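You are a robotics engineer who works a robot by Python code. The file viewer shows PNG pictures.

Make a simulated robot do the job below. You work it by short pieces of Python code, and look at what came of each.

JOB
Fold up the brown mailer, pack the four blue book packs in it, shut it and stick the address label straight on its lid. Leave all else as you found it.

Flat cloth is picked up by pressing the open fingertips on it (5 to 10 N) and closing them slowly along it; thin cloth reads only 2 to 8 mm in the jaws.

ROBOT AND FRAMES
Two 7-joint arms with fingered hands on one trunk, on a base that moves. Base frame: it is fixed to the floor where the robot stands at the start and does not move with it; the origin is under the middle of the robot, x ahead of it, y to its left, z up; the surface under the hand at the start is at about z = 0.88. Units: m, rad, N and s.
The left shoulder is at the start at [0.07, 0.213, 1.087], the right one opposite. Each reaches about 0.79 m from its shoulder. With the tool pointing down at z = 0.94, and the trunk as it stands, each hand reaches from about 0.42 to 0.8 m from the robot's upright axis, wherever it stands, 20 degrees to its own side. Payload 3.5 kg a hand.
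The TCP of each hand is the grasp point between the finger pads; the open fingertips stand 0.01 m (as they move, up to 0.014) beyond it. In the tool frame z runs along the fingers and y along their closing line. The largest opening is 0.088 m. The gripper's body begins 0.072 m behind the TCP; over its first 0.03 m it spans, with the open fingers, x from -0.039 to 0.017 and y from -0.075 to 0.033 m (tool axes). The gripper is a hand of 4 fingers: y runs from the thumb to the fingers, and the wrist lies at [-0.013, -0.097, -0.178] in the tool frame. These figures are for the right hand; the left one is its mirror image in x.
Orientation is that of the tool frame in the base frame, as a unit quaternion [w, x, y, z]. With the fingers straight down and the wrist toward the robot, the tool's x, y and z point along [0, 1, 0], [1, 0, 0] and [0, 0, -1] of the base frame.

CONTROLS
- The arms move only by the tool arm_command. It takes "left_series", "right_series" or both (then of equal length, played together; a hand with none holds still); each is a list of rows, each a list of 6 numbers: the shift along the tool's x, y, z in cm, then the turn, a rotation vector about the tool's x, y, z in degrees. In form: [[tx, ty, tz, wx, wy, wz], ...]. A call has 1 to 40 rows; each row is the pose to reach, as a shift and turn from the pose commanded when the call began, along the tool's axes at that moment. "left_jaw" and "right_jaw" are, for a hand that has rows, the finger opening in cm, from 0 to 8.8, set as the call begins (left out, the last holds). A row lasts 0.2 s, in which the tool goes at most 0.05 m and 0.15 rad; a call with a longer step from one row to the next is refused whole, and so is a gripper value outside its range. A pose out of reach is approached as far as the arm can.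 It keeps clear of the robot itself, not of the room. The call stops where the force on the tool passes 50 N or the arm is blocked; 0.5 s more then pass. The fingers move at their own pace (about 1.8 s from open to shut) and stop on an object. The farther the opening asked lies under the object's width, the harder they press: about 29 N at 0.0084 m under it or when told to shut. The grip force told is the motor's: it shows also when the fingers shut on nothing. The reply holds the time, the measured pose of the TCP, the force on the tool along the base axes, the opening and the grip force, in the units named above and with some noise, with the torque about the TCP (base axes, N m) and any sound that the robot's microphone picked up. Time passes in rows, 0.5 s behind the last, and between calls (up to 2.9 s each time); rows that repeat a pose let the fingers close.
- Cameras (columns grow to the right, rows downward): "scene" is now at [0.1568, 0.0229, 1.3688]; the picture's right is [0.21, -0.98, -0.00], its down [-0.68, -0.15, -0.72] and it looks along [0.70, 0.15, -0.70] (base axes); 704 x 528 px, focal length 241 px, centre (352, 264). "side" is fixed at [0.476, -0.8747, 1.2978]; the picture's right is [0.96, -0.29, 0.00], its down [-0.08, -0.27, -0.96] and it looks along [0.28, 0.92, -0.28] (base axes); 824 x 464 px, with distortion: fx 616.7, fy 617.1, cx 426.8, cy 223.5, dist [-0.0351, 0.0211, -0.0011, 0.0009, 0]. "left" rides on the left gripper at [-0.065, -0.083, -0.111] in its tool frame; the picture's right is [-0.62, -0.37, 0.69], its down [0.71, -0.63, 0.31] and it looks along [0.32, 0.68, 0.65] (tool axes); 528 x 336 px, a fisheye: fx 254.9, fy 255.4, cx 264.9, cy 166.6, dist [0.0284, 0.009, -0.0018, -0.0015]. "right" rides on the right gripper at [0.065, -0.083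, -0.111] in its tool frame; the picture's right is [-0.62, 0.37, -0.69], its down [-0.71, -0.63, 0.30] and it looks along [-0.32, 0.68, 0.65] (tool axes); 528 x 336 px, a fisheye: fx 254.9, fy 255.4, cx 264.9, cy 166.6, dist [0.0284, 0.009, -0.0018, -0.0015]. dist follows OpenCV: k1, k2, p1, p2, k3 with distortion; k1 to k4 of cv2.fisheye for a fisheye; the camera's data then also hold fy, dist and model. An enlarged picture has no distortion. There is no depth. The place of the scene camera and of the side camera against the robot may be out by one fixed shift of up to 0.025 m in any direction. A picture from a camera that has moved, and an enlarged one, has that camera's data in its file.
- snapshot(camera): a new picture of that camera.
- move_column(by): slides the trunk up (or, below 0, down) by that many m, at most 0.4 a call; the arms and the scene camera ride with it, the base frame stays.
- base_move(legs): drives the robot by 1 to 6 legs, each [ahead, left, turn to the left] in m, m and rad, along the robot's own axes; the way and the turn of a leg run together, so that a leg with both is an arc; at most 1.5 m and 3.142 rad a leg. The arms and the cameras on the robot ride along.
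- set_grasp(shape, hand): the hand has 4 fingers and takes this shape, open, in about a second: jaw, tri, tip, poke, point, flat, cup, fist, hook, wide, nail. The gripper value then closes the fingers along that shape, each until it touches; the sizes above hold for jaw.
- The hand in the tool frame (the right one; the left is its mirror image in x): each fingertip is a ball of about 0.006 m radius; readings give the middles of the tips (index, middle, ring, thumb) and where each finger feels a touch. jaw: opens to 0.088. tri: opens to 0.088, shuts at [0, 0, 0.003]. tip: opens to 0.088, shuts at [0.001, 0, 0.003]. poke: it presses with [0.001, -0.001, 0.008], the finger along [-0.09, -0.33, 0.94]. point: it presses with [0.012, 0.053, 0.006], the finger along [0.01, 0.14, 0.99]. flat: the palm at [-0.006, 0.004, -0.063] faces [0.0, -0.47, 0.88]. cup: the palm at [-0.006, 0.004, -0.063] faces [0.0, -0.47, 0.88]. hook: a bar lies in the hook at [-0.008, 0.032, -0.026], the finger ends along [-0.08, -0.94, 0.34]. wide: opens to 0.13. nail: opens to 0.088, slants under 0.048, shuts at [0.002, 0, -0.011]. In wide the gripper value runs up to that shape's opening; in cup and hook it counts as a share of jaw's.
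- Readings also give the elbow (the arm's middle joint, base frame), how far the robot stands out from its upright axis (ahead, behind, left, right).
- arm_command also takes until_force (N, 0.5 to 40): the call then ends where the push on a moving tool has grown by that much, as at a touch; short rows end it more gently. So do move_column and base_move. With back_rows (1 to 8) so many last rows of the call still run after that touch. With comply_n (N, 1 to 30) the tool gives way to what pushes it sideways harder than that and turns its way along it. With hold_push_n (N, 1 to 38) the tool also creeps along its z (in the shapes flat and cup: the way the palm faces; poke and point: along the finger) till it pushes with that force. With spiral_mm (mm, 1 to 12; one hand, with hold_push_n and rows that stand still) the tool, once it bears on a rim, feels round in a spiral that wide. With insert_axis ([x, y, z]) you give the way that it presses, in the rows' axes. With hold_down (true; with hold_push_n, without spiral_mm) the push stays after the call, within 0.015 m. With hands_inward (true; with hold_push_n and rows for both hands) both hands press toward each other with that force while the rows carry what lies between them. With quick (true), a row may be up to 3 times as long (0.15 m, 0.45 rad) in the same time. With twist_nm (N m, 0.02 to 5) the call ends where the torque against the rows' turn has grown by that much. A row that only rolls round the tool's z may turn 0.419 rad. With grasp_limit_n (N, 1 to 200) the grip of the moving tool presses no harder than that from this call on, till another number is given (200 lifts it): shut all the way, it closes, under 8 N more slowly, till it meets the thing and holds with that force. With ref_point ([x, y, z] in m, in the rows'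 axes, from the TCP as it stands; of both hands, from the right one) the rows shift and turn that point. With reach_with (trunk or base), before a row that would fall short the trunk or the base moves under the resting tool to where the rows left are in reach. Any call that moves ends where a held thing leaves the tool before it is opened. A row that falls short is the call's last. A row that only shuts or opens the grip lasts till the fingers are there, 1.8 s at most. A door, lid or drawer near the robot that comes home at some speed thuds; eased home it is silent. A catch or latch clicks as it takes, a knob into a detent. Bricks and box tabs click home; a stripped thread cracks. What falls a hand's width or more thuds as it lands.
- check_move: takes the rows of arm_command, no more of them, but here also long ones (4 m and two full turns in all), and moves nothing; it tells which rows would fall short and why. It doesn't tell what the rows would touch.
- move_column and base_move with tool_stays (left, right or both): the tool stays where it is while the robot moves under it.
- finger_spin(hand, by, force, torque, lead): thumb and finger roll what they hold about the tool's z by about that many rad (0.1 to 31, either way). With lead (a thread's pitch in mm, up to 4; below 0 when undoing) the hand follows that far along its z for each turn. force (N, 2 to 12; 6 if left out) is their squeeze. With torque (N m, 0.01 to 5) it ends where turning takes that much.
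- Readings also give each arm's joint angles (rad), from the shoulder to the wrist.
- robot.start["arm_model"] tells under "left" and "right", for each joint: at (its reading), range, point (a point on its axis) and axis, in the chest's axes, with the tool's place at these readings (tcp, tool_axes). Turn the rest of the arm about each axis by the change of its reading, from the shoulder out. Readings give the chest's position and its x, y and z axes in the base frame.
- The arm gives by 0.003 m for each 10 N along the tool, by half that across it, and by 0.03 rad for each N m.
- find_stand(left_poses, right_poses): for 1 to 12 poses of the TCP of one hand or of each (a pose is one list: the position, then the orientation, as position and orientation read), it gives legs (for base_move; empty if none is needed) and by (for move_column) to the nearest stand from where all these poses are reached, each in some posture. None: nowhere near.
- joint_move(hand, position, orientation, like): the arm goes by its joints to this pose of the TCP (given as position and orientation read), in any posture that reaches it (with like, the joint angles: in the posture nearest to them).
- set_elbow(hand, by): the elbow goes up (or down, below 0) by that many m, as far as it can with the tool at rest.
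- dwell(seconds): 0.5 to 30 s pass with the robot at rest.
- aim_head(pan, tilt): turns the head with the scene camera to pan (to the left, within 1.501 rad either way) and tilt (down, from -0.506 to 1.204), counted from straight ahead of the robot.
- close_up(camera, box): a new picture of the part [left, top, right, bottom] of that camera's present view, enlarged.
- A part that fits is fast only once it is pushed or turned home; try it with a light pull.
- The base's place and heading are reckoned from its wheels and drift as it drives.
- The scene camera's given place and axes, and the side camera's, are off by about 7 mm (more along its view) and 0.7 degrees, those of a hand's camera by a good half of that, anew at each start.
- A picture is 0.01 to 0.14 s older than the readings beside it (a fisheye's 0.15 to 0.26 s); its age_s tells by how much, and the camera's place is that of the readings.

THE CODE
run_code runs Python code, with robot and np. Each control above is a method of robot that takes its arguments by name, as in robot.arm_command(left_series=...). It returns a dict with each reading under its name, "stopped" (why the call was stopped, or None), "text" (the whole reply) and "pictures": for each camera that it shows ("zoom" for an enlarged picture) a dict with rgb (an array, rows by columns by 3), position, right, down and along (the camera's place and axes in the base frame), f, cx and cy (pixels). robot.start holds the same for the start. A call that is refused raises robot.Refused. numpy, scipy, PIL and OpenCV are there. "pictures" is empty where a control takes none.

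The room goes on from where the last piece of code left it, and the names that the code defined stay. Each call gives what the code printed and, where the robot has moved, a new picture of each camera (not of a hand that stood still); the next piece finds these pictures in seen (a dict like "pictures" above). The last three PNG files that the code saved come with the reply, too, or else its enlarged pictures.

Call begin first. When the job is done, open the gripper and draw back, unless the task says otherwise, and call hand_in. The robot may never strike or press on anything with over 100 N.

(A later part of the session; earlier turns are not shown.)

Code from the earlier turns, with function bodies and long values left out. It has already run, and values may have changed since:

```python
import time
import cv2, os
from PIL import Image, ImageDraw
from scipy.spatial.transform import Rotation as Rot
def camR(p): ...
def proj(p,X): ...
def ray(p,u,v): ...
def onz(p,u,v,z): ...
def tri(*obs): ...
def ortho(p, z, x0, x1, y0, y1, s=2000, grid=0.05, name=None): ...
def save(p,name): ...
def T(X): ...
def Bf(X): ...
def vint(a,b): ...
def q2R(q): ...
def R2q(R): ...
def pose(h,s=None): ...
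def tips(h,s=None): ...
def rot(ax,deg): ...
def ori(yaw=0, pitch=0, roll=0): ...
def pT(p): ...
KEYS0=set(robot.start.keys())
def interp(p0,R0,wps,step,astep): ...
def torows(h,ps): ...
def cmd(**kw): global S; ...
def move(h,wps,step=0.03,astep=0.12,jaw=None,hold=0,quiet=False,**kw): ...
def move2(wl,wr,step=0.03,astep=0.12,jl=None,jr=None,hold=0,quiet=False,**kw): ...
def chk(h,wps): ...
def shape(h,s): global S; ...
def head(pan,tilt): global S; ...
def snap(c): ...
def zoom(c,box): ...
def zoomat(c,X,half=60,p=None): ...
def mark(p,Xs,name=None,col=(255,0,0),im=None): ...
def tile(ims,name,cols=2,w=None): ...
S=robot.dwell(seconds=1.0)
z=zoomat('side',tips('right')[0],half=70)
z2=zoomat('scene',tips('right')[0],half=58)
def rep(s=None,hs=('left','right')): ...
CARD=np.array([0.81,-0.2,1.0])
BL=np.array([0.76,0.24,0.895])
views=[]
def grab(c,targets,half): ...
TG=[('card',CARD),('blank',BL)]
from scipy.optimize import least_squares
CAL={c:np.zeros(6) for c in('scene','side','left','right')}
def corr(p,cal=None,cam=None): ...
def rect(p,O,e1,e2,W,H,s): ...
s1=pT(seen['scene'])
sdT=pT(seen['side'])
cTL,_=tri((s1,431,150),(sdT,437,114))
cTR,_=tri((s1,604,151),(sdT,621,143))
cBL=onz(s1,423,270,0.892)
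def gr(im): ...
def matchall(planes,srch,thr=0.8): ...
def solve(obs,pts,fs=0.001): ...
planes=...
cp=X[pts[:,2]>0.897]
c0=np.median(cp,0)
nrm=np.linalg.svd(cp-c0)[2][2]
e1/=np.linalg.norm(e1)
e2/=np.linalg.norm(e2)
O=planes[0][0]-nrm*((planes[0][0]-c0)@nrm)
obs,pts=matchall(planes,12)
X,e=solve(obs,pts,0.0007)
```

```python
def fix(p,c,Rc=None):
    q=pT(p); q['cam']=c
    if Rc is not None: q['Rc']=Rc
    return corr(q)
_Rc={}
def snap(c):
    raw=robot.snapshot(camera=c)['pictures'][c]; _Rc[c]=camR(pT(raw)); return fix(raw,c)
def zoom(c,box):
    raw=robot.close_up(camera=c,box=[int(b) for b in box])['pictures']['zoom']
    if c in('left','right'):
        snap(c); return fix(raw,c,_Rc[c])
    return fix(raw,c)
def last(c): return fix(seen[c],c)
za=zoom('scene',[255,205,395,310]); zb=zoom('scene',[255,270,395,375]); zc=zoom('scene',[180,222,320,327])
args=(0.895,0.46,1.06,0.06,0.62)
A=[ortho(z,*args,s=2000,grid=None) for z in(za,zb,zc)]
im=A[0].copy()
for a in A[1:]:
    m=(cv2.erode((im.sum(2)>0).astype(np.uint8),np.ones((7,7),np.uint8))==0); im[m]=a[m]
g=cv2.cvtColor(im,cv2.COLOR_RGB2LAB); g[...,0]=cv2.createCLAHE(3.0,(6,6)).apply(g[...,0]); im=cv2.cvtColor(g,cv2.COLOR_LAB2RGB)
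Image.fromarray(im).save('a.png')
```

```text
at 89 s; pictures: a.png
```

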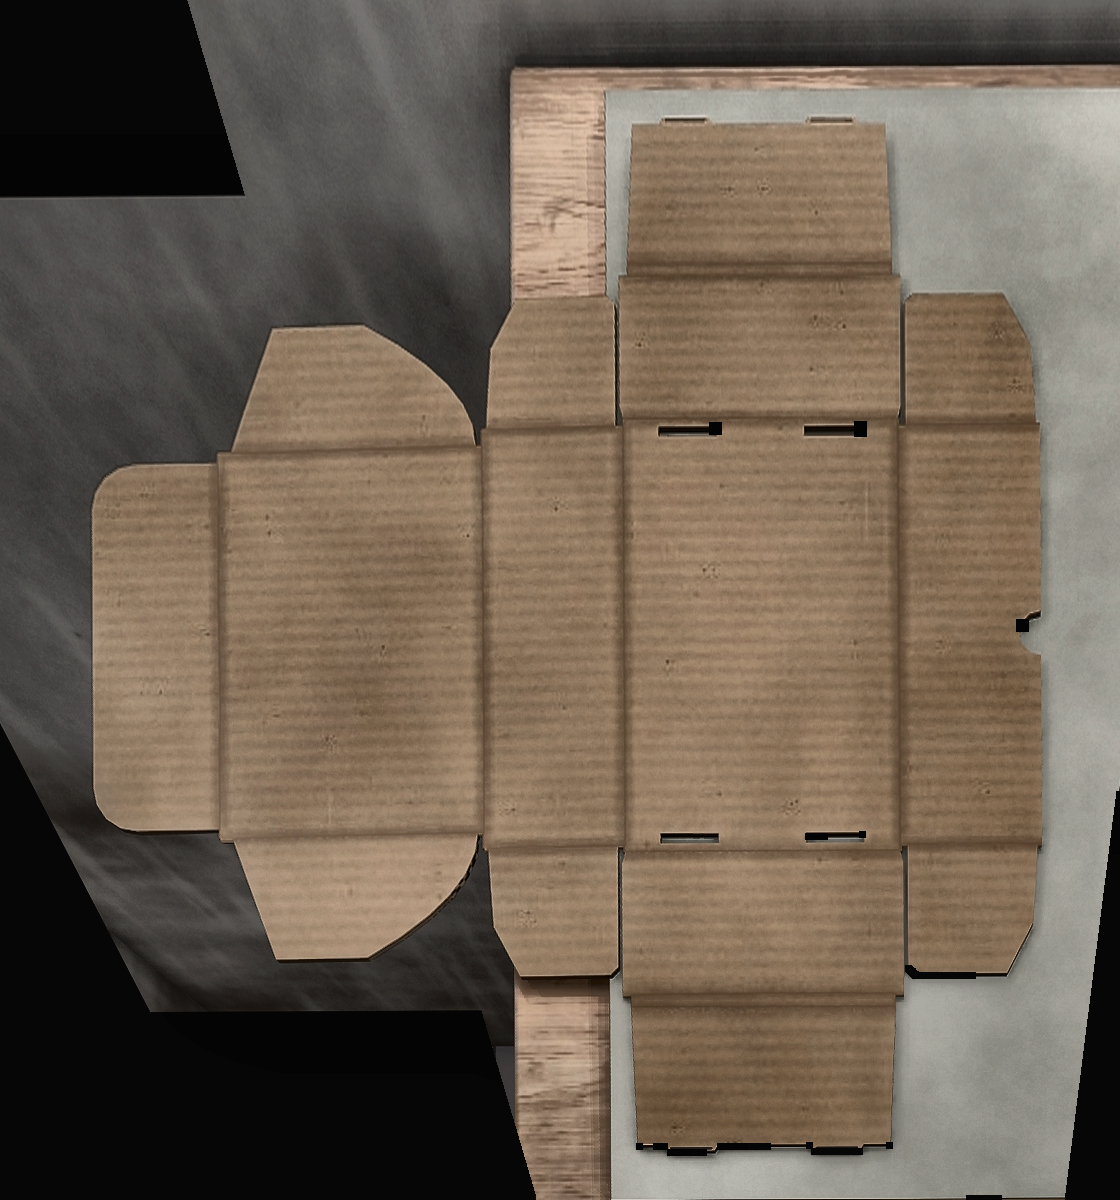

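```python
LA,LB=0.1077,0.0692; HW=0.070; HB=0.0705; LL=0.136; HT=0.066; HS=0.0715; SP=0.0065; HI=0.070; EA=0.1055; WA=0.097
def mk():
    Pn={}
    # name: (parent, hinge point, outward dir, polygon)
    Pn['base']=(None,None,None,[(-LA,-LB),(LA,-LB),(LA,LB),(-LA,LB)])
    f=-LB-HW; b1=LB+HB; b2=b1+LL; b3=b2+HT
    Pn['front']=('base',(0,-LB),(0,-1),[(-EA,-LB),(-EA,f),(-0.011,f),(-0.008,f+0.008),(0,f+0.011),(0.008,f+0.008),(0.011,f),(EA,f),(EA,-LB)])
    Pn['back']=('base',(0,LB),(0,1),[(-EA,LB),(EA,LB),(EA,b1),(-EA,b1)])
    Pn['lid']=('back',(0,b1),(0,1),[(-WA,b1),(WA,b1),(WA,b2),(-WA,b2)])
    Pn['tuck']=('lid',(0,b2),(0,1),[(-0.0945,b2),(0.0945,b2),(0.0945,b3-0.022),(0.088,b3-0.0065),(0.072,b3),(-0.072,b3),(-0.088,b3-0.0065),(-0.0945,b3-0.022)])
    for s,n in((1,'P'),(-1,'N')):
        Pn['eF'+n]=('front',(s*EA,0),(s,0),[(s*EA,-LB-0.003),(s*(EA+0.061),-LB-0.003),(s*(EA+0.0645),-LB-0.007),(s*(EA+0.0645),-LB-0.052),(s*(EA+0.040),-LB-0.065),(s*EA,-LB-0.068)])
        Pn['eB'+n]=('back',(s*EA,0),(s,0),[(s*EA,LB+0.003),(s*(EA+0.061),LB+0.003),(s*(EA+0.0645),LB+0.007),(s*(EA+0.0645),LB+0.052),(s*(EA+0.040),LB+0.065),(s*EA,LB+0.068)])
        Pn['w'+n]=('lid',(s*WA,0),(s,0),[(s*WA,b1+0.003),(s*(WA+0.018),b1+0.008),(s*(WA+0.036),b1+0.021),(s*(WA+0.052),b1+0.042),(s*(WA+0.063),b1+0.059),(s*(WA+0.063),b1+0.107),(s*WA,b2-0.007)])
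        a1=LA+HS; a2=a1+SP; a3=a2+HI
        Pn['s'+n]=('base',(s*LA,0),(s,0),[(s*LA,-0.0695),(s*a1,-0.07),(s*a1,0.07),(s*LA,0.0695)])
        Pn['p'+n]=('s'+n,(s*a1,0),(s,0),[(s*a1,-0.066),(s*a2,-0.066),(s*a2,0.066),(s*a1,0.066)])
        Pn['i'+n]=('p'+n,(s*a2,0),(s,0),[(s*a2,-0.066),(s*a3,-0.063),(s*a3,-0.049),(s*(a3+.003),-0.047),(s*(a3+.003),-0.026),(s*a3,-0.024),(s*a3,0.024),(s*(a3+.003),0.026),(s*(a3+.003),0.047),(s*a3,0.049),(s*a3,0.063),(s*a2,0.066)])
    return Pn
PN=mk()
BX=dict(u=0.7428,v=0.2388,z=0.8935,yaw=0.3,rx=0,ry=0,**{k:0. for k in PN if k!='base'})
def frames(B=None):
    B=B or BX; F={}
    F['base']=(rot('z',B['yaw'])@rot('u',B['rx'])@rot('v',B['ry']),np.array([B['u'],B['v'],B['z']]))
    for k,(par,hp,od,_) in PN.items():
        if par is None: continue
        Rp,tp=F[par]; hp=np.array([*hp,0.]); ax=np.cross([*od,0],[0,0,1]); Rh=rot(ax,B[k])
        F[k]=(Rp@Rh,tp+Rp@(hp-Rh@hp))
    return F
def bp(k,a,b,n=0,B=None):
    R,t=frames(B)[k]; return t+R@np.array([a,b,n])
def polys(B=None,n=0):
    F=frames(B); return {k:np.c_[np.array(PN[k][3]),np.full(len(PN[k][3]),n)]@F[k][0].T+F[k][1] for k in PN}
def over(p,B=None,name=None,im=None,col=(0,255,0),only=None):
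    im=np.ascontiguousarray(p['rgb']).copy() if im is None else im
    for k,Q in polys(B).items():
        if only and k not in only: continue
        Q=np.vstack([Q,Q[:1]]); Q=np.vstack([np.linspace(Q[i],Q[i+1],6) for i in range(len(Q)-1)])
        if ((Q-p['position'])@p['along']).min()<0.02: continue
        cv2.polylines(im,[np.clip(proj(p,Q)*16,-1e6,1e6).astype(np.int32)],False,col,1,cv2.LINE_AA,4)
    if name: Image.fromarray(im).save(name)
    return im
TIPS={'jaw':[[0.0048,0.0494,0.002],[-0.0081,0.0496,0.0033],[-0.0227,0.0507,0.0],[0.0005,-0.0504,0.001]],
'shut':[[0.005,0.006,0.003],[-0.009,0.006,0.003],[-0.023,0.006,0],[0,-0.007,0.003]],
'point':[[0.0106,0.0544,-0.0012],[-0.0084,-0.0051,-0.0462],[-0.0218,-0.0093,-0.0465],[0.0165,0.0291,-0.0222]],
'poke':[[0.001,0.002,0.003],[-0.0082,-0.0034,-0.0372],[-0.0219,-0.0055,-0.0438],[0.0113,0.001,-0.0322]],
'flat':[[0.0081,0.076,-0.0141],[-0.0091,0.0839,-0.0098],[-0.0264,0.0755,-0.0132],[0.0355,0.046,-0.039]]}
def tipsof(h,sh=None):
    if sh is None: return np.array(S[h+'_fingertips'],float)
    t=np.array(TIPS[sh] if isinstance(sh,str) else sh,float)
    return t*[-1,1,1] if h=='left' else t
def hand(h,sh=None):
    t=tipsof(h,sh); t=t*[-1,1,1] if h=='left' else t
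    L=[(*t[i],0.0062) for i in range(4)]; lab=['tip0','tip1','tip2','tip3']
    def add(p,r,l): L.append((*p,r)); lab.append(l)
    add([-0.013,-0.097,-0.178],0.036,'wrist')
    for a in np.arange(10)*np.pi/5: add(np.array([-0.013,-0.057,-0.124])+0.027*(np.cos(a)*np.array([1,0,0])+np.sin(a)*np.array([0,0.8,-0.6])),0.016,'flange')
    add([0.072,-0.095,-0.123],0.021,'cam'); add([0.04,-0.082,-0.127],0.012,'cam')
    for x in(-0.027,-0.01,0.007):
        for y,z,r in((-0.03,-0.098,0.016),(-0.005,-0.087,0.015),(0.018,-0.075,0.013)): add([x,y,z],r,'palm')
    def two(a,b,l1,l2,out,r1,r2,l):
        d=np.linalg.norm(b-a); e=(b-a)/d; x=min(d,(l1*l1-l2*l2+d*d)/(2*d)) if d<l1+l2 else d*l1/(l1+l2); hh=np.sqrt(max(0,l1*l1-x*x)) if d<l1+l2 else 0
        n=out-e*(out@e); n/=np.linalg.norm(n); m=a+e*x+n*hh
        for s in(0,.33,.66,1): add(a+(m-a)*s,r1,l)
        for s in(.25,.5,.72): add(m+(b-m)*s,r2,l)
    for i,x in enumerate((0.009,-0.010,-0.029)): two(np.array([x,0.028,-0.067]),t[i],0.039,0.039,np.array([0,1,0.3]),0.009,0.0075,'f%d'%i)
    two(np.array([0.005,-0.03,-0.085]),t[3],0.04,0.047,np.array([0.1,-1,0.6]),0.012,0.008,'thumb')
    L=np.array(L)
    if h=='left': L[:,0]*=-1
    return L,lab
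def hw(h,p,R,sh=None):
    L,lab=hand(h,sh); return L[:,:3]@R.T+p,L[:,3],lab
def dpoly(X,k,F):
    R,t=F[k]; q=(X-t)@R; Q=np.array(PN[k][3],np.float32)
    d2=np.array([max(0,-cv2.pointPolygonTest(Q*1000,(float(a*1000),float(b*1000)),True))/1000 for a,b in q[:,:2]])
    return np.hypot(d2,np.maximum(0,np.abs(q[:,2])-0.0015))
OBS={'mat':([0.455,-0.72,0.87],[1.018,0.3165,0.892]),'table':([0.42,-1.4,0.82],[1.055,0.369,0.88]),'rack':([0.55,-0.53,0.89],[0.72,-0.29,1.01]),'card':([0.75,-0.47,0.89],[0.92,-0.04,1.0]),'card2':([0.80,-0.47,1.0],[0.91,-0.04,1.165]),'shelf':([-0.7,0.68,0],[0.32,1.1,1.7]),'wall':([1.1,-2,0],[1.3,2,2])}
def dbox(X,lo,hi): return np.linalg.norm(np.maximum(0,np.maximum(np.array(lo)-X,X-np.array(hi))),axis=1)
def clear(h,p,R,sh=None,B=None,other=None,lim=0.015,skip=()):
    X,r,lab=hw(h,np.array(p),R,sh); F=frames(B); out=[]
    for k in list(PN)+list(OBS):
        if k in skip: continue
        d=(dpoly(X,k,F) if k in PN else dbox(X,*OBS[k]))-r
        for grp in(slice(0,4),slice(4,None)):
            i=np.argmin(d[grp])+(grp.start)
            if d[i]<lim: out.append((round(float(d[i])*1000),k,lab[i]))
    if other is not None:
        Y,r2,lab2=hw(*other); D=np.linalg.norm(X[:,None]-Y[None],axis=2)-r[:,None]-r2[None]; i,j=np.unravel_index(D.argmin(),D.shape)
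        if D[i,j]<0.05: out.append((round(float(D[i,j])*1000),'other:'+lab2[j],lab[i]))
    return sorted(out)
def overh(p,h,im,ps=None,sh=None,col=(255,255,0)):
    X,r,_=hw(h,*(ps or pose(h)),sh)
    for x,rr,uv in zip(X,r,proj(p,X)):
        d=(x-p['position'])@p['along']
        if d>0.03: cv2.circle(im,(int(uv[0]),int(uv[1])),int(p['f']*rr/d),col,1,cv2.LINE_AA)
    return im
BX.update(back=-2,lid=-2)
shape('right','jaw'); shape('left','flat')
move('right',([0.58,-0.1,1.15],ori(20)),quiet=True); move('right',([0.66,0.12,1.0],ori(45)))
a=zoomat('side',[0.66,0.15,1.02],half=200); b=zoomat('scene',[0.7,0.25,0.98],half=200)
tile([overh(a,'right',over(a)),overh(b,'left',overh(b,'right',over(b)))],'a.png',w=800)
```

```text
t=94.6 stopped=None
R p=[0.6576 0.1185 0.998 ] y=[ 0.71  0.71 -0.  ] z=[ 0.   -0.01 -1.  ] F=[ 0.5  1.2 -0.3] w=0.0874 g=0.2
at 95 s; pictures: scene, right, side, a.png
```

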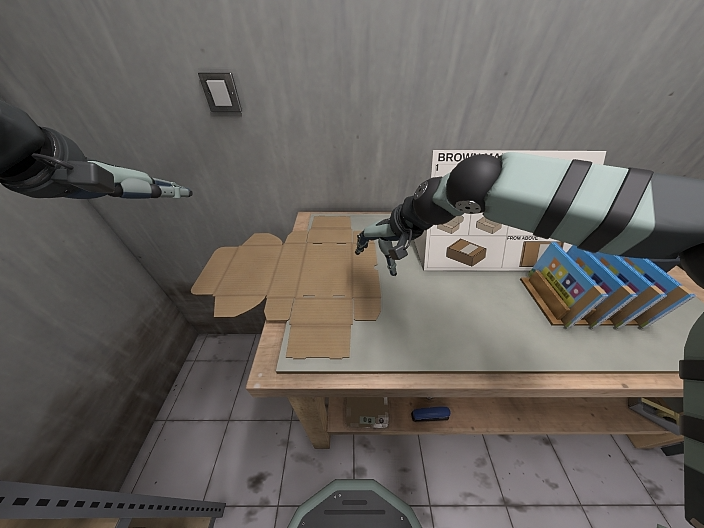

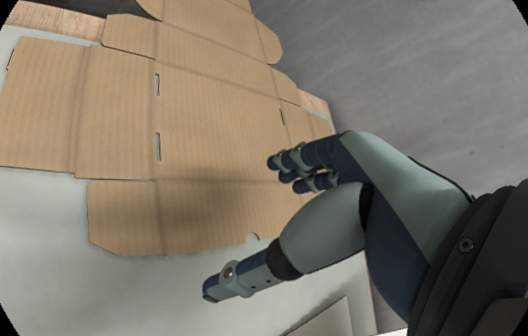

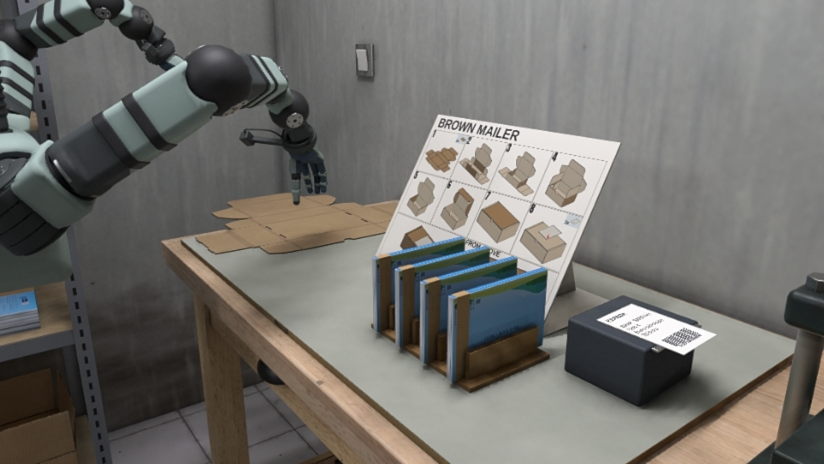

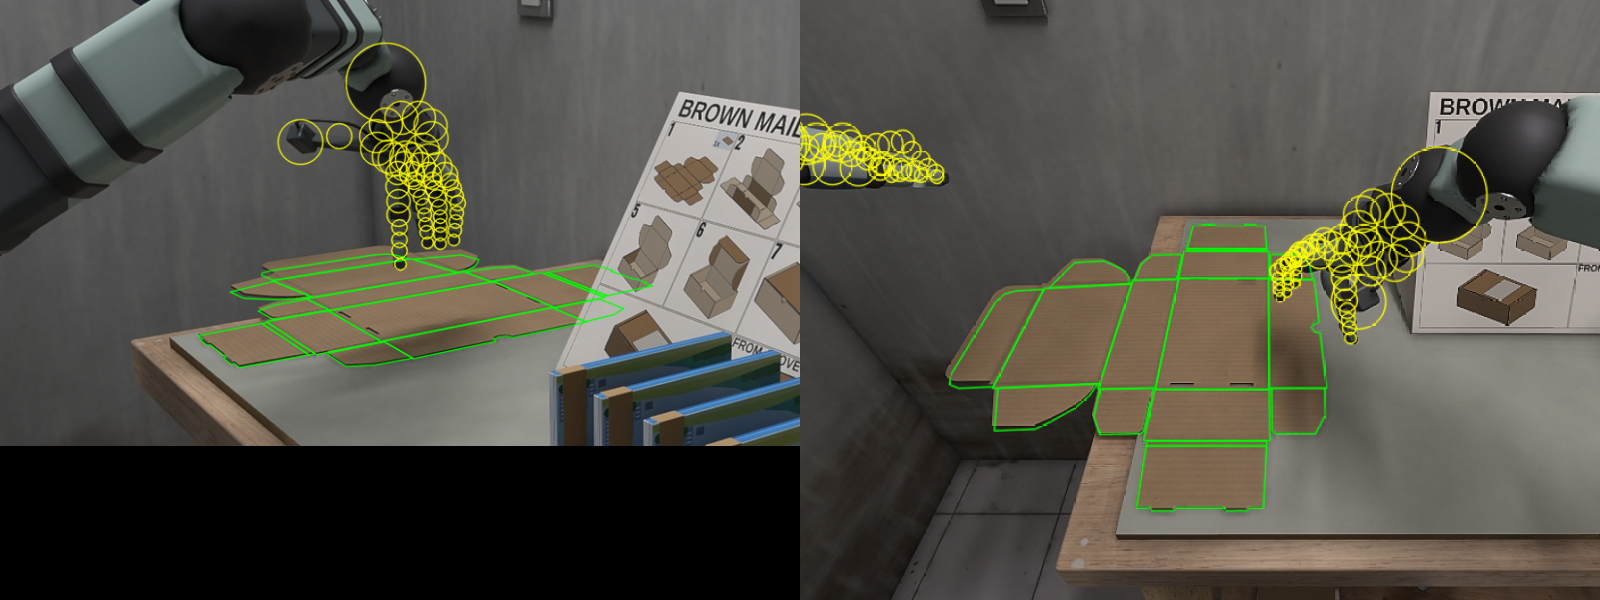

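```python
from scipy.ndimage import map_coordinates
from matplotlib.path import Path as MPath
```

```text
Traceback (most recent call last):
  File "code15", line 3, in <module>
    from matplotlib.path import Path as MPath
ModuleNotFoundError: No module named 'matplotlib'
at 95 s; pictures: none, as the robot has not moved
```

```python
from scipy.ndimage import map_coordinates
def inpoly(q,Q):
    x,y=q[:,0],q[:,1]; ins=np.zeros(len(q),bool); n=len(Q)
    for i in range(n):
        (x1,y1),(x2,y2)=Q[i],Q[(i+1)%n]
        if y1!=y2: ins^=((y1>y)!=(y2>y))&(x<(x2-x1)*(y-y1)/(y2-y1)+x1)
    return ins
def mksamples():
    E={}
    for k,(par,hp,od,Q) in PN.items():
        Q=np.array(Q); pts=[];tg=[]
        for i in range(len(Q)):
            a,b=Q[i],Q[(i+1)%len(Q)]; L=np.linalg.norm(b-a); n=max(1,int(L/0.004))
            for s in (np.arange(n)+.5)/n: pts.append([*(a+(b-a)*s),0]); tg.append([*((b-a)/L),0])
        E[k]=(np.array(pts),np.array(tg))
    return E
ES=mksamples()
def desc(k):
    o=[k]
    for c,(par,*_) in PN.items():
        if par in o: o.append(c)
    return o
def prep(p,sig):
    key='g%.1f'%sig
    if key not in p:
        l=cv2.cvtColor(p['rgb'],cv2.COLOR_RGB2LAB).astype(np.float32); l[...,1:]*=2.0
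        l=cv2.GaussianBlur(l,(0,0),sig); p[key]=(cv2.Sobel(l,cv2.CV_32F,1,0)/8*sig,cv2.Sobel(l,cv2.CV_32F,0,1)/8*sig)
    return p[key]
def score(B,ps,keys,sig):
    F=frames(B); tot=0
    X=np.vstack([ES[k][0]@F[k][0].T+F[k][1] for k in keys]); Tg=np.vstack([ES[k][1]@F[k][0].T for k in keys])
    for p in ps:
        o=p['position']; vis=(X-o)@p['along']>0.03; dist=np.linalg.norm(X-o,axis=1)
        for k in PN:
            R,t=F[k]; ol=(o-t)@R; xl=(X-t)@R; den=ol[2]-xl[:,2]; s=ol[2]/np.where(np.abs(den)<1e-9,1e-9,den)
            m=(s>0)&((1-s)*dist>0.004)&(np.abs(xl[:,2])>0.001)
            if m.any(): 
                q=ol[:2]+(xl[m,:2]-ol[:2])*s[m,None]; idx=np.where(m)[0]; vis[idx[inpoly(q,PN[k][3])]]=False
        uv=proj(p,X); t2=proj(p,X+Tg*0.001)-uv; ln=np.linalg.norm(t2,axis=1); t2/=ln[:,None]+1e-9
        H,W=p['rgb'].shape[:2]; vis&=(uv[:,0]>2)&(uv[:,0]<W-3)&(uv[:,1]>2)&(uv[:,1]<H-3)
        if not vis.any(): continue
        gx,gy=prep(p,sig); m=uv[vis].astype(np.float32)[None]; t2=t2[vis]
        a=cv2.remap(gx,m[...,0],m[...,1],cv2.INTER_LINEAR)[0]; b=cv2.remap(gy,m[...,0],m[...,1],cv2.INTER_LINEAR)[0]
        gn=np.linalg.norm(-a*t2[:,1:2]+b*t2[:,0:1],axis=1); gt=np.linalg.norm(a*t2[:,0:1]+b*t2[:,1:2],axis=1)
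        tot+=np.sum(np.tanh(np.maximum(0,gn-gt)/6)-0.1)
    return tot
def fit(ps,pars,rng=None,B=None,show=True):
    from scipy.optimize import minimize
    B=BX if B is None else B; rng=rng or {}
    un=lambda k:0.001 if k in('u','v','z') else (0.4 if k in('yaw','rx','ry') else 1.0)
    ks=lambda k:[x for x in PN] if k not in PN else desc(k)
    for k in pars:
        if k in rng:
            r=rng[k]; vs=np.arange(r[0],r[1],un(k)*1.5) if isinstance(r,tuple) else B[k]+np.arange(-r,r,un(k)*1.5)
            own=ks(k) if k not in PN else ([k] if k[0]!='p' else desc(k))
            sc=[score({**B,k:v},ps,own,2.0) for v in vs]; B[k]=float(vs[np.argmax(sc)])
    keys=sorted({x for k in pars for x in ks(k)})
    for sig in(4.0,2.0):
        x0=np.array([B[k]/un(k) for k in pars])
        f=lambda x:-score({**B,**{k:v*un(k) for k,v in zip(pars,x+x0)}},ps,keys,sig)
        r=minimize(f,np.zeros(len(pars)),method='Nelder-Mead',options=dict(initial_simplex=np.vstack([np.zeros(len(pars)),np.eye(len(pars))*sig*0.6]),maxfev=60*len(pars),xatol=0.1,fatol=0.2))
        B.update({k:float(v*un(k)) for k,v in zip(pars,r.x+x0)})
    if show: print({k:round(B[k],4 if k in('u','v','z') else 1) for k in pars})
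t0=time.time()
fit([a,b],['back','lid','tuck','wP','wN'],rng={'back':3,'lid':5}); print(time.time()-t0)
def frame_from(yv,zv):
    z=np.array(zv,float); z/=np.linalg.norm(z); y=np.array(yv,float); y-=z*(y@z); y/=np.linalg.norm(y); return np.c_[np.cross(y,z),y,z]
def at(h,X,R,sh=None,i=0): return np.array(X,float)-R@tipsof(h,sh)[i]
def touchpose(h,k,ab,side,R,sh=None,B=None,i=0,gap=0.0,use=(0,1,2)):
    # tip i over the point ab of panel k, on side (+1 inside/top, -1 outside); nearest of the tips 'use' just touches
    Rk,tk=frames(B)[k]; n=Rk[:,2]*side; X=tk+Rk@np.array([*ab,0]); tp=tipsof(h,sh)@R.T
    p=X-tp[i]; d=min((p+tp[j]-X)@n for j in use)
    return p+n*(0.0077+gap-d)
def Rflat(yaw,up): return ori(yaw,62-0*up+up)   # flat fingers: horizontal at pitch 62
Rh=ori(55,15); ph=at('right',bp('base',-0.02,0.015,0.0077),Rh,'shut',1)
for th in[0,20,45,70,90,110,125]:
    B={**BX,'back':th,'lid':0}
    R=Rflat(-38,np.interp(th,[0,45,90,125],[22,10,-10,-25])); rho=np.interp(th,[0,30,70],[0.10,0.09,0.06])
    p=touchpose('left','back',(-0.04,LB+rho),-1,R,'flat',B)
    print(th,p,'wrist',p+R@[0.013,-0.097,-0.178],clear('left',p,R,'flat',B,other=('right',ph,Rh,'shut')),'|',clear('right',ph,Rh,'shut',B,skip=('mat','base','table')))
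```

```text
{'back': -2.1, 'lid': 0.3, 'tuck': 5.1, 'wP': 4.6, 'wN': 5.1}
2.5910139083862305
0 [0.7117 0.4104 0.8013] wrist [0.5722 0.5359 0.7235] [(0, 'lid', 'tip1'), (6, 'lid', 'f1')] | []
20 [0.7061 0.4063 0.838 ] wrist [0.5615 0.5357 0.7779] [(0, 'lid', 'tip1'), (5, 'lid', 'f0')] | []
45 [0.6992 0.3815 0.8671] wrist [0.5501 0.5144 0.8299] [(0, 'lid', 'tip0'), (3, 'lid', 'f0'), (4, 'back', 'tip0'), (9, 'back', 'f0')] | []
70 [0.6879 0.3571 0.874 ] wrist [0.5361 0.4922 0.8758] [(0, 'back', 'tip0'), (4, 'back', 'f0'), (5, 'table', 'cam'), (6, 'lid', 'f0'), (6, 'lid', 'tip0'), (48, 'other:f0', 'tip0')] | []
90 [0.6793 0.3438 0.8849] wrist [0.5297 0.4772 0.9181] [(-6, 'table', 'cam'), (0, 'back', 'tip0'), (5, 'back', 'f0'), (6, 'lid', 'tip0'), (7, 'lid', 'f0'), (14, 'eBN', 'tip3'), (15, 'eBN', 'thumb'), (30, 'other:f0', 'tip0')] | []
110 [0.6716 0.3289 0.89  ] wrist [0.5277 0.4579 0.9526] [(0, 'back', 'tip0'), (6, 'back', 'f0'), (6, 'lid', 'tip0'), (8, 'lid', 'f0'), (11, 'other:f0', 'tip0'), (13, 'eBN', 'thumb'), (13, 'eBN', 'tip3'), (13, 'table', 'cam'), (15, 'wN', 'tip3')] | [(1, 'lid', 'f0'), (4, 'back', 'f0')]
125 [0.6664 0.3182 0.8901] wrist [0.529  0.4421 0.9738] [(0, 'back', 'tip0'), (0, 'other:f0', 'tip0'), (6, 'lid', 'tip0'), (7, 'back', 'f0'), (9, 'lid', 'f0'), (13, 'eBN', 'thumb'), (13, 'wN', 'tip3'), (14, 'eBN', 'tip3')] | [(-13, 'lid', 'palm'), (-9, 'back', 'f0'), (6, 'wN', 'cam')]
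at 95 s; pictures: none, as the robot has not moved
```

```python
def ok(h,wps):
    t=chk(h,wps); good=t.startswith('every row')
    if not good: print('CHECK',h,t[:500])
    return good
def go(h,wps,**kw):
    if not ok(h,wps): raise RuntimeError('not in reach')
    return move(h,wps,**kw)
def stay(h,n=3,jaw=None,quiet=False,**kw):
    k=dict(kw); k[h+'_series']=[[0.]*6]*n
    if jaw is not None: k[h+'_jaw']=jaw*100
    cmd(**k)
    if not quiet: rep(hs=(h,))
def rel(h,d,**kw):
    p,R=pose(h); return move(h,(p+np.array(d,float),R),**kw)
def arm(h): print(h,'elbow',T(S[h+'_elbow']).round(3),'q',S[h+'_joint angles'])
Rh=ori(55,15); ph=at('right',bp('base',-0.02,0.005,0.0077),Rh,'shut',1)
go('right',(ph+[0,0,0.03],Rh),jaw=0.006,hold=6); print(S['right_fingertips'])
go('right',(ph+[0,0,0.004],Rh),step=0.01)
stay('right',8,hold_push_n=7,hold_down=True); print(tips('right'))
go('left',[([0.50,0.47,1.0],Rflat(-10,-30)),([0.49,0.47,0.86],Rflat(-10,-5))]); arm('left'); print(tips('left'))
```

```text
t=97.9 stopped=None
R p=[0.7105 0.2427 0.936 ] y=[0.55 0.79 0.26] z=[ 0.15  0.21 -0.97] F=[-0.2  0.3  0. ] w=0.0071 g=0.0 mF=[ 0.01  0.2  -0.02]
[[0.0049, 0.0082, 0.0029], [-0.0092, 0.0094, 0.003], [-0.0233, 0.0097, -0.0003], [-0.0003, -0.0097, 0.0012]]
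t=99.0 stopped=None
R p=[0.7109 0.2447 0.9077] y=[0.55 0.79 0.26] z=[ 0.15  0.21 -0.97] F=[ 0.1 -0.6  1.1] w=0.0073 g=0.2 touch=[None, None, None, [0.702, 0.239, 0.895]]
t=100.7 stopped=None
R p=[0.7106 0.2447 0.9084] y=[0.55 0.79 0.26] z=[ 0.15  0.21 -0.97] F=[-0.7 -1.5  7.8] w=0.0057 g=0.1 mF=[-1.72 -1.22  5.9 ] touch=[None, None, None, [0.703, 0.239, 0.896]]
   right_still pressing with: 7
[[0.7116 0.2546 0.9077]
 [0.7238 0.2475 0.908 ]
 [0.735  0.2389 0.9113]
 [0.7057 0.2387 0.9048]]
CHECK left left hand would fall short: row 1, 2 (row 1: joint 4 at its end (1 is at the shoulder); short by 0.04 m and 0.157 rad; another posture of the arm reaches the last pose; with reach_with the robot looks for a place from which the rows are in reach)
left fingertips at the last pose, as now bent (base frame): [[0.317, 0.61, 0.94], [0.321, 0.63, 0.945], [0.31, 0.647, 0.941], [0.287, 0.578, 0.923]]
Traceback (most recent call last):
  File "code17", line 21, in <module>
    go('left',[([0.50,0.47,1.0],Rflat(-10,-30)),([0.49,0.47,0.86],Rflat(-10,-5))]); arm('left'); print(tips('left'))
    ~~^^^^^^^^^^^^^^^^^^^^^^^^^^^^^^^^^^^^^^^^^^^^^^^^^^^^^^^^^^^^^^^^^^^^^^^^^^^^
  File "code17", line 7, in go
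    if not ok(h,wps): raise RuntimeError('not in reach')
                      ^^^^^^^^^^^^^^^^^^^^^^^^^^^^^^^^^^
RuntimeError: not in reach
at 101 s; pictures: scene, right, side
```

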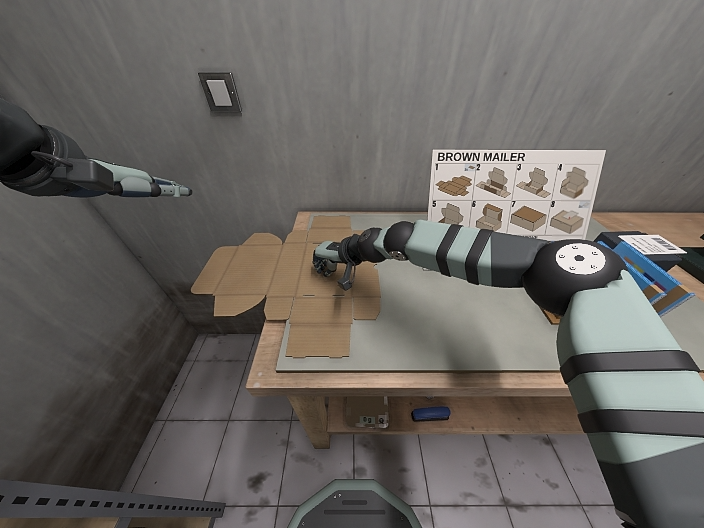

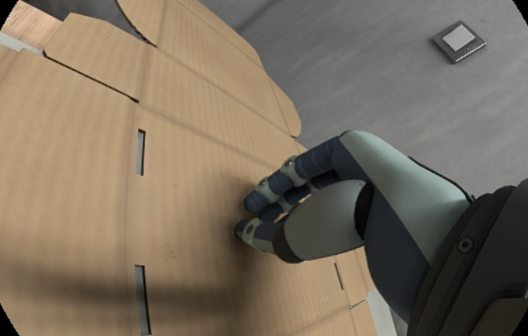

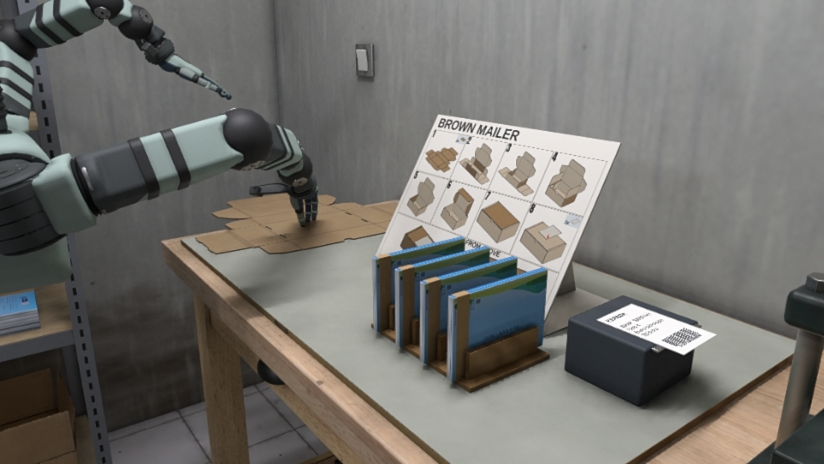

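```python
_hand0=hand
def hand(h,sh=None):
    L,lab=_hand0(h,sh); L[:3,3]=0.0068; L[3,3]=0.009; return L,lab
def wr(h): return np.array([0.013 if h=='left' else -0.013,-0.097,-0.178])
def byw(h,W,R): return (np.array(W,float)-R@wr(h),R)
def pathclear(h,wps,sh=None,B=None,other=None,lim=0.012,skip=(),start=None):
    if isinstance(wps,tuple): wps=[wps]
    best={}
    if other is True:
        oh='left' if h=='right' else 'right'; other=(oh,*pose(oh),None)
    for i,(p,R) in enumerate(interp(*(start or pose(h)),wps,0.01,0.08)):
        for d,k,l in clear(h,p,R,sh,B,other,lim,skip):
            if k not in best or d<best[k][0]: best[k]=(d,l,i)
    return best
w=[byw('left',[0.43,0.53,1.2],Rflat(-10,-65)),byw('left',[0.44,0.53,1.0],Rflat(-10,-70)),byw('left',[0.42,0.53,0.86],Rflat(-10,-55)),byw('left',[0.40,0.52,0.76],Rflat(-10,-15))]
print(pathclear('left',w,lim=0.03))
if ok('left',w):
    for x in w[:2]:
        move('left',x); arm('left')
```

```text
{'wN': (-6, 'tip0', 28)}
t=102.0 stopped=stopped in row 5 (left hand): the arm was blocked; the commanded pose is now the measured one
L p=[0.5279 0.4806 1.0779] y=[ 1.   -0.09 -0.03] z=[-0.03  0.   -1.  ] F=[-0.6  0.3  0.1] w=0.0001 g=0.1
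   the left forearm leant on something, up to 14 N | stops so far: 1
left elbow [0.22  0.622 1.233] q [2.951, 1.094, 0.812, 2.019, 1.337, -0.305, -0.815]
t=103.0 stopped=stopped in row 3 (left hand): the arm was blocked (forearm on something outside); the commanded pose is now the measured one
L p=[0.5224 0.477  1.0412] y=[ 0.99 -0.1  -0.04] z=[-0.04  0.02 -1.  ] F=[ 0.2 -0.7  0.3] w=0.0001 g=0.0
   the left forearm leant on something, up to 33 N | hardest press of base, trunk or arm so far: 33 N | stops so far: 2
left elbow [0.22  0.63  1.214] q [2.916, 1.161, 0.766, 2.094, 1.306, -0.225, -0.813]
at 103 s; hardest press of base, trunk or arm so far: 33 N; pictures: scene, right, left, side
```

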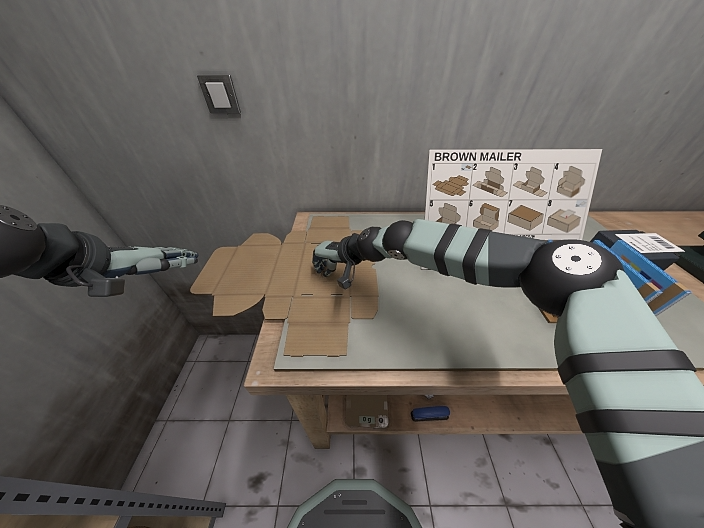

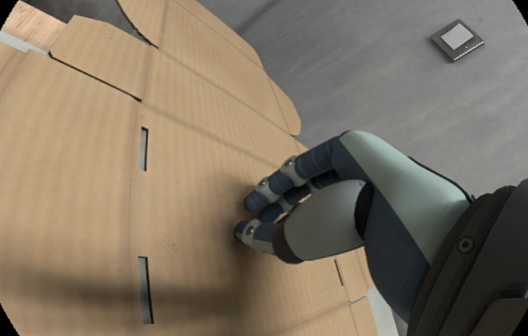

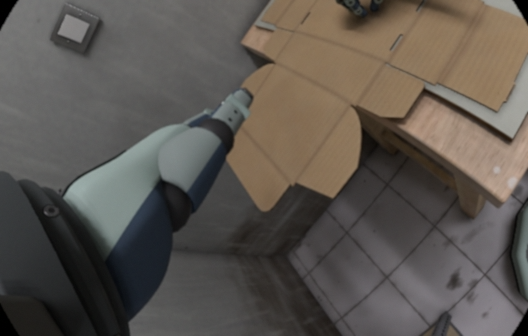

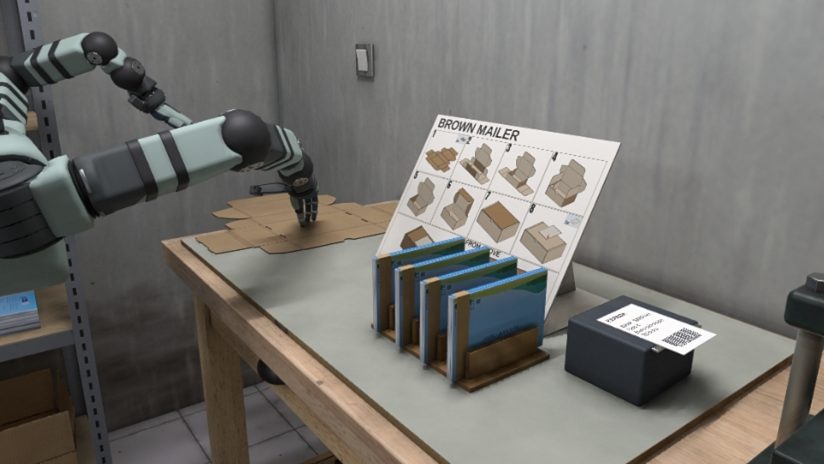

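```python
def cmd(**kw):
    global S
    S=robot.arm_command(**kw)
    st=S['stopped']
    if (st and 'as much as was asked' not in st and not kw.get('spiral_mm')) or 'leant' in S['text']:
        rep(); raise RuntimeError('unplanned stop')
    return S
try:
    rel('left',[0.01,-0.04,0.04],step=0.015)
except RuntimeError as e: print(e)
arm('left')
```

```text
t=103.8 stopped=stopped in row 2 (left hand): the arm was blocked; the commanded pose is now the measured one
L p=[0.5228 0.476  1.0427] y=[ 0.99 -0.1  -0.05] z=[-0.04  0.01 -1.  ] F=[-0.5 -0.2  0.1] w=0.0001 g=0.1
R p=[0.7089 0.2411 0.9098] y=[0.55 0.79 0.26] z=[ 0.14  0.22 -0.97] F=[ 0.1 -0.4 -0.8] w=0.0054 g=0.1
   the left forearm leant on something, up to 55 N | hardest press of base, trunk or arm so far: 48 N | stops so far: 3
unplanned stop
left elbow [0.22  0.632 1.212] q [2.916, 1.155, 0.77, 2.096, 1.304, -0.229, -0.808]
at 104 s; hardest press of base, trunk or arm so far: 48 N; pictures: scene, side
```

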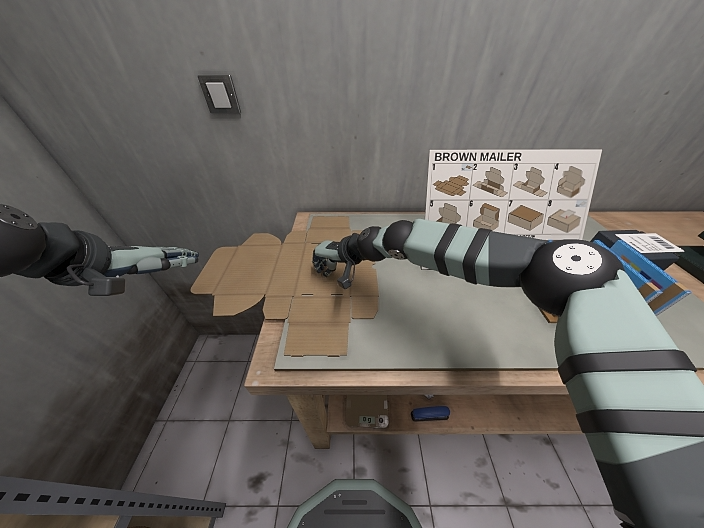

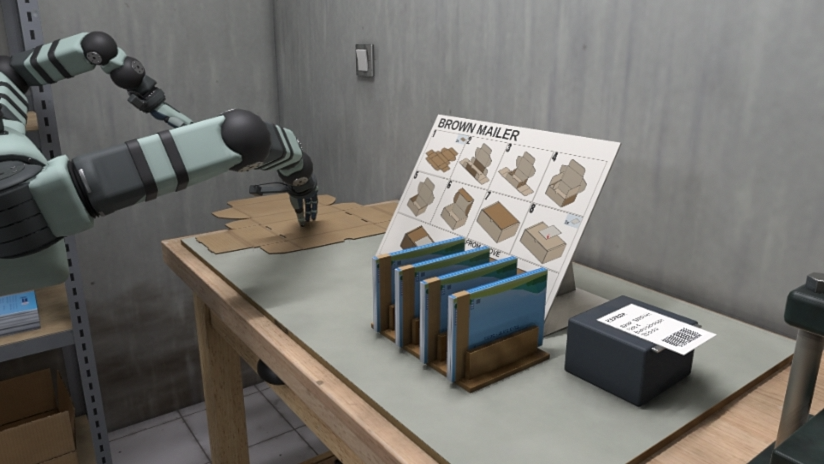

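```python
head(1.5,0.35); print(S['text'])
```

```text
t: 105.8
left_position: [0.319, 0.6307, 1.0427]
left_orientation: [-0.018, 0.609, 0.793, -0.013]
left_wrist_force: [0.7, -0.5, -0.1]
left_wrist_torque: [0.01, -0.04, -0.02]
left_grip_width: 0.0001
left_grip_force: 0.0
left_shape: flat
left_fingertips: [[-0.0099, 0.0811, -0.0198], [0.009, 0.0888, -0.0162], [0.0274, 0.0819, -0.0202], [-0.0353, 0.047, -0.0409]]
left_joint angles: [2.918, 1.155, 0.768, 2.098, 1.304, -0.227, -0.806]
left_elbow: [-0.0189, 0.669, 1.2136]
right_position: [0.5768, 0.4775, 0.9094]
right_orientation: [0.012, 0.122, 0.984, 0.131]
right_wrist_force: [0.1, 0.2, -0.2]
right_wrist_torque: [-0.01, -0.03, -0.01]
right_grip_width: 0.0054
right_grip_force: 0.1
right_shape: jaw
right_fingertips: [[0.0049, 0.0082, 0.0029], [-0.0092, 0.0094, 0.003], [-0.0233, 0.0097, -0.0003], [0.0001, -0.0102, 0.0026]]
right_joint angles: [1.845, 0.182, 1.107, 1.283, 0.346, -0.126, -1.185]
right_elbow: [0.4608, 0.0844, 1.1539]
the left forearm leant on something, up to 38 N
trunk travel left (down, up): [-0.648, 0.192]
robot x, y, heading: [0.0388, 0.1844, 0.369]
stands out: [0.652, 0.265, 0.545, 0.321]
chest position: [0.039, 0.1765, 1.0838]
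chest axes: [[0.9333, 0.3592, 0.0025], [-0.3592, 0.9333, 0.0047], [-0.0006, -0.0053, 1.0]]
head pan, tilt: [1.499, 0.353]
hardest press of base, trunk or arm so far: 48 N
stops so far: 3
at 106 s; hardest press of base, trunk or arm so far: 48 N; pictures: scene, side
```

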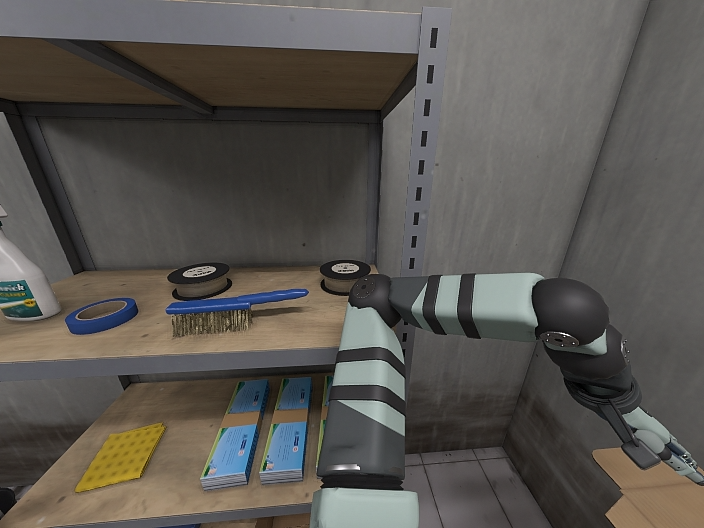

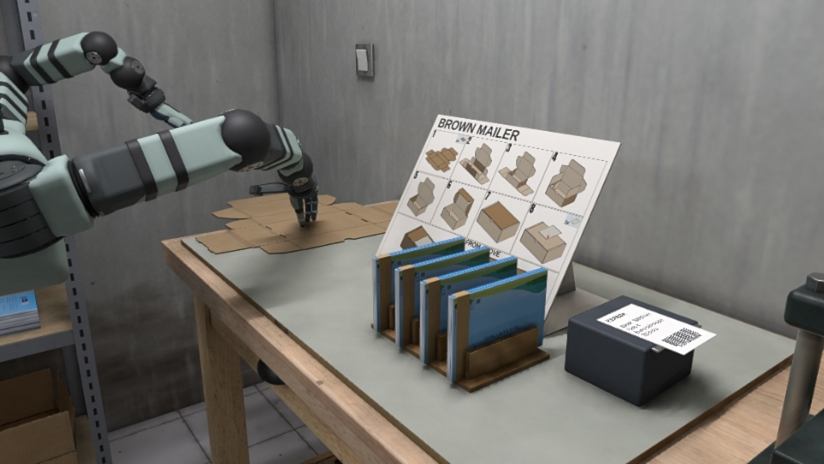

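```python
S=robot.base_move(legs=[[0,-0.10,0]]); rep(); arm('left'); print(S['robot x, y, heading'],S['stands out'])
S=robot.dwell(seconds=0.5); rep()
```

```text
t=107.5 stopped=None
L p=[0.5243 0.383  1.0388] y=[ 0.99 -0.1  -0.05] z=[-0.05  0.01 -1.  ] F=[-0.8  0.4  0.2] w=0.0001 g=0.0
R p=[0.7116 0.1475 0.9086] y=[0.55 0.79 0.26] z=[ 0.14  0.21 -0.97] F=[ 0.2 -0.2  2.3] w=0.0063 g=0.1 touch=[None, None, None, [0.704, 0.141, 0.896]]
   the left forearm leant on something, up to 34 N | hardest press of base, trunk or arm so far: 48 N | stops so far: 3
left elbow [0.217 0.532 1.214] q [2.923, 1.157, 0.771, 2.107, 1.309, -0.229, -0.801]
[0.075, 0.0903, 0.372] [0.655, 0.265, 0.552, 0.317]
t=108.0 stopped=None
L p=[0.5244 0.3826 1.039 ] y=[ 0.99 -0.1  -0.05] z=[-0.05  0.01 -1.  ] F=[ 0.6 -0.2 -0.6] w=0.0001 g=0.1 mF=[ 0.02 -0.14 -0.13]
R p=[0.7115 0.1476 0.9086] y=[0.55 0.79 0.26] z=[ 0.14  0.21 -0.97] F=[ 0.7 -0.2  1.2] w=0.0062 g=0.0 mF=[-0.06  0.    1.21] touch=[None, None, None, [0.704, 0.142, 0.896]]
   hardest press of base, trunk or arm so far: 48 N | stops so far: 3
at 108 s; hardest press of base, trunk or arm so far: 48 N; pictures: scene, right, left, side
```

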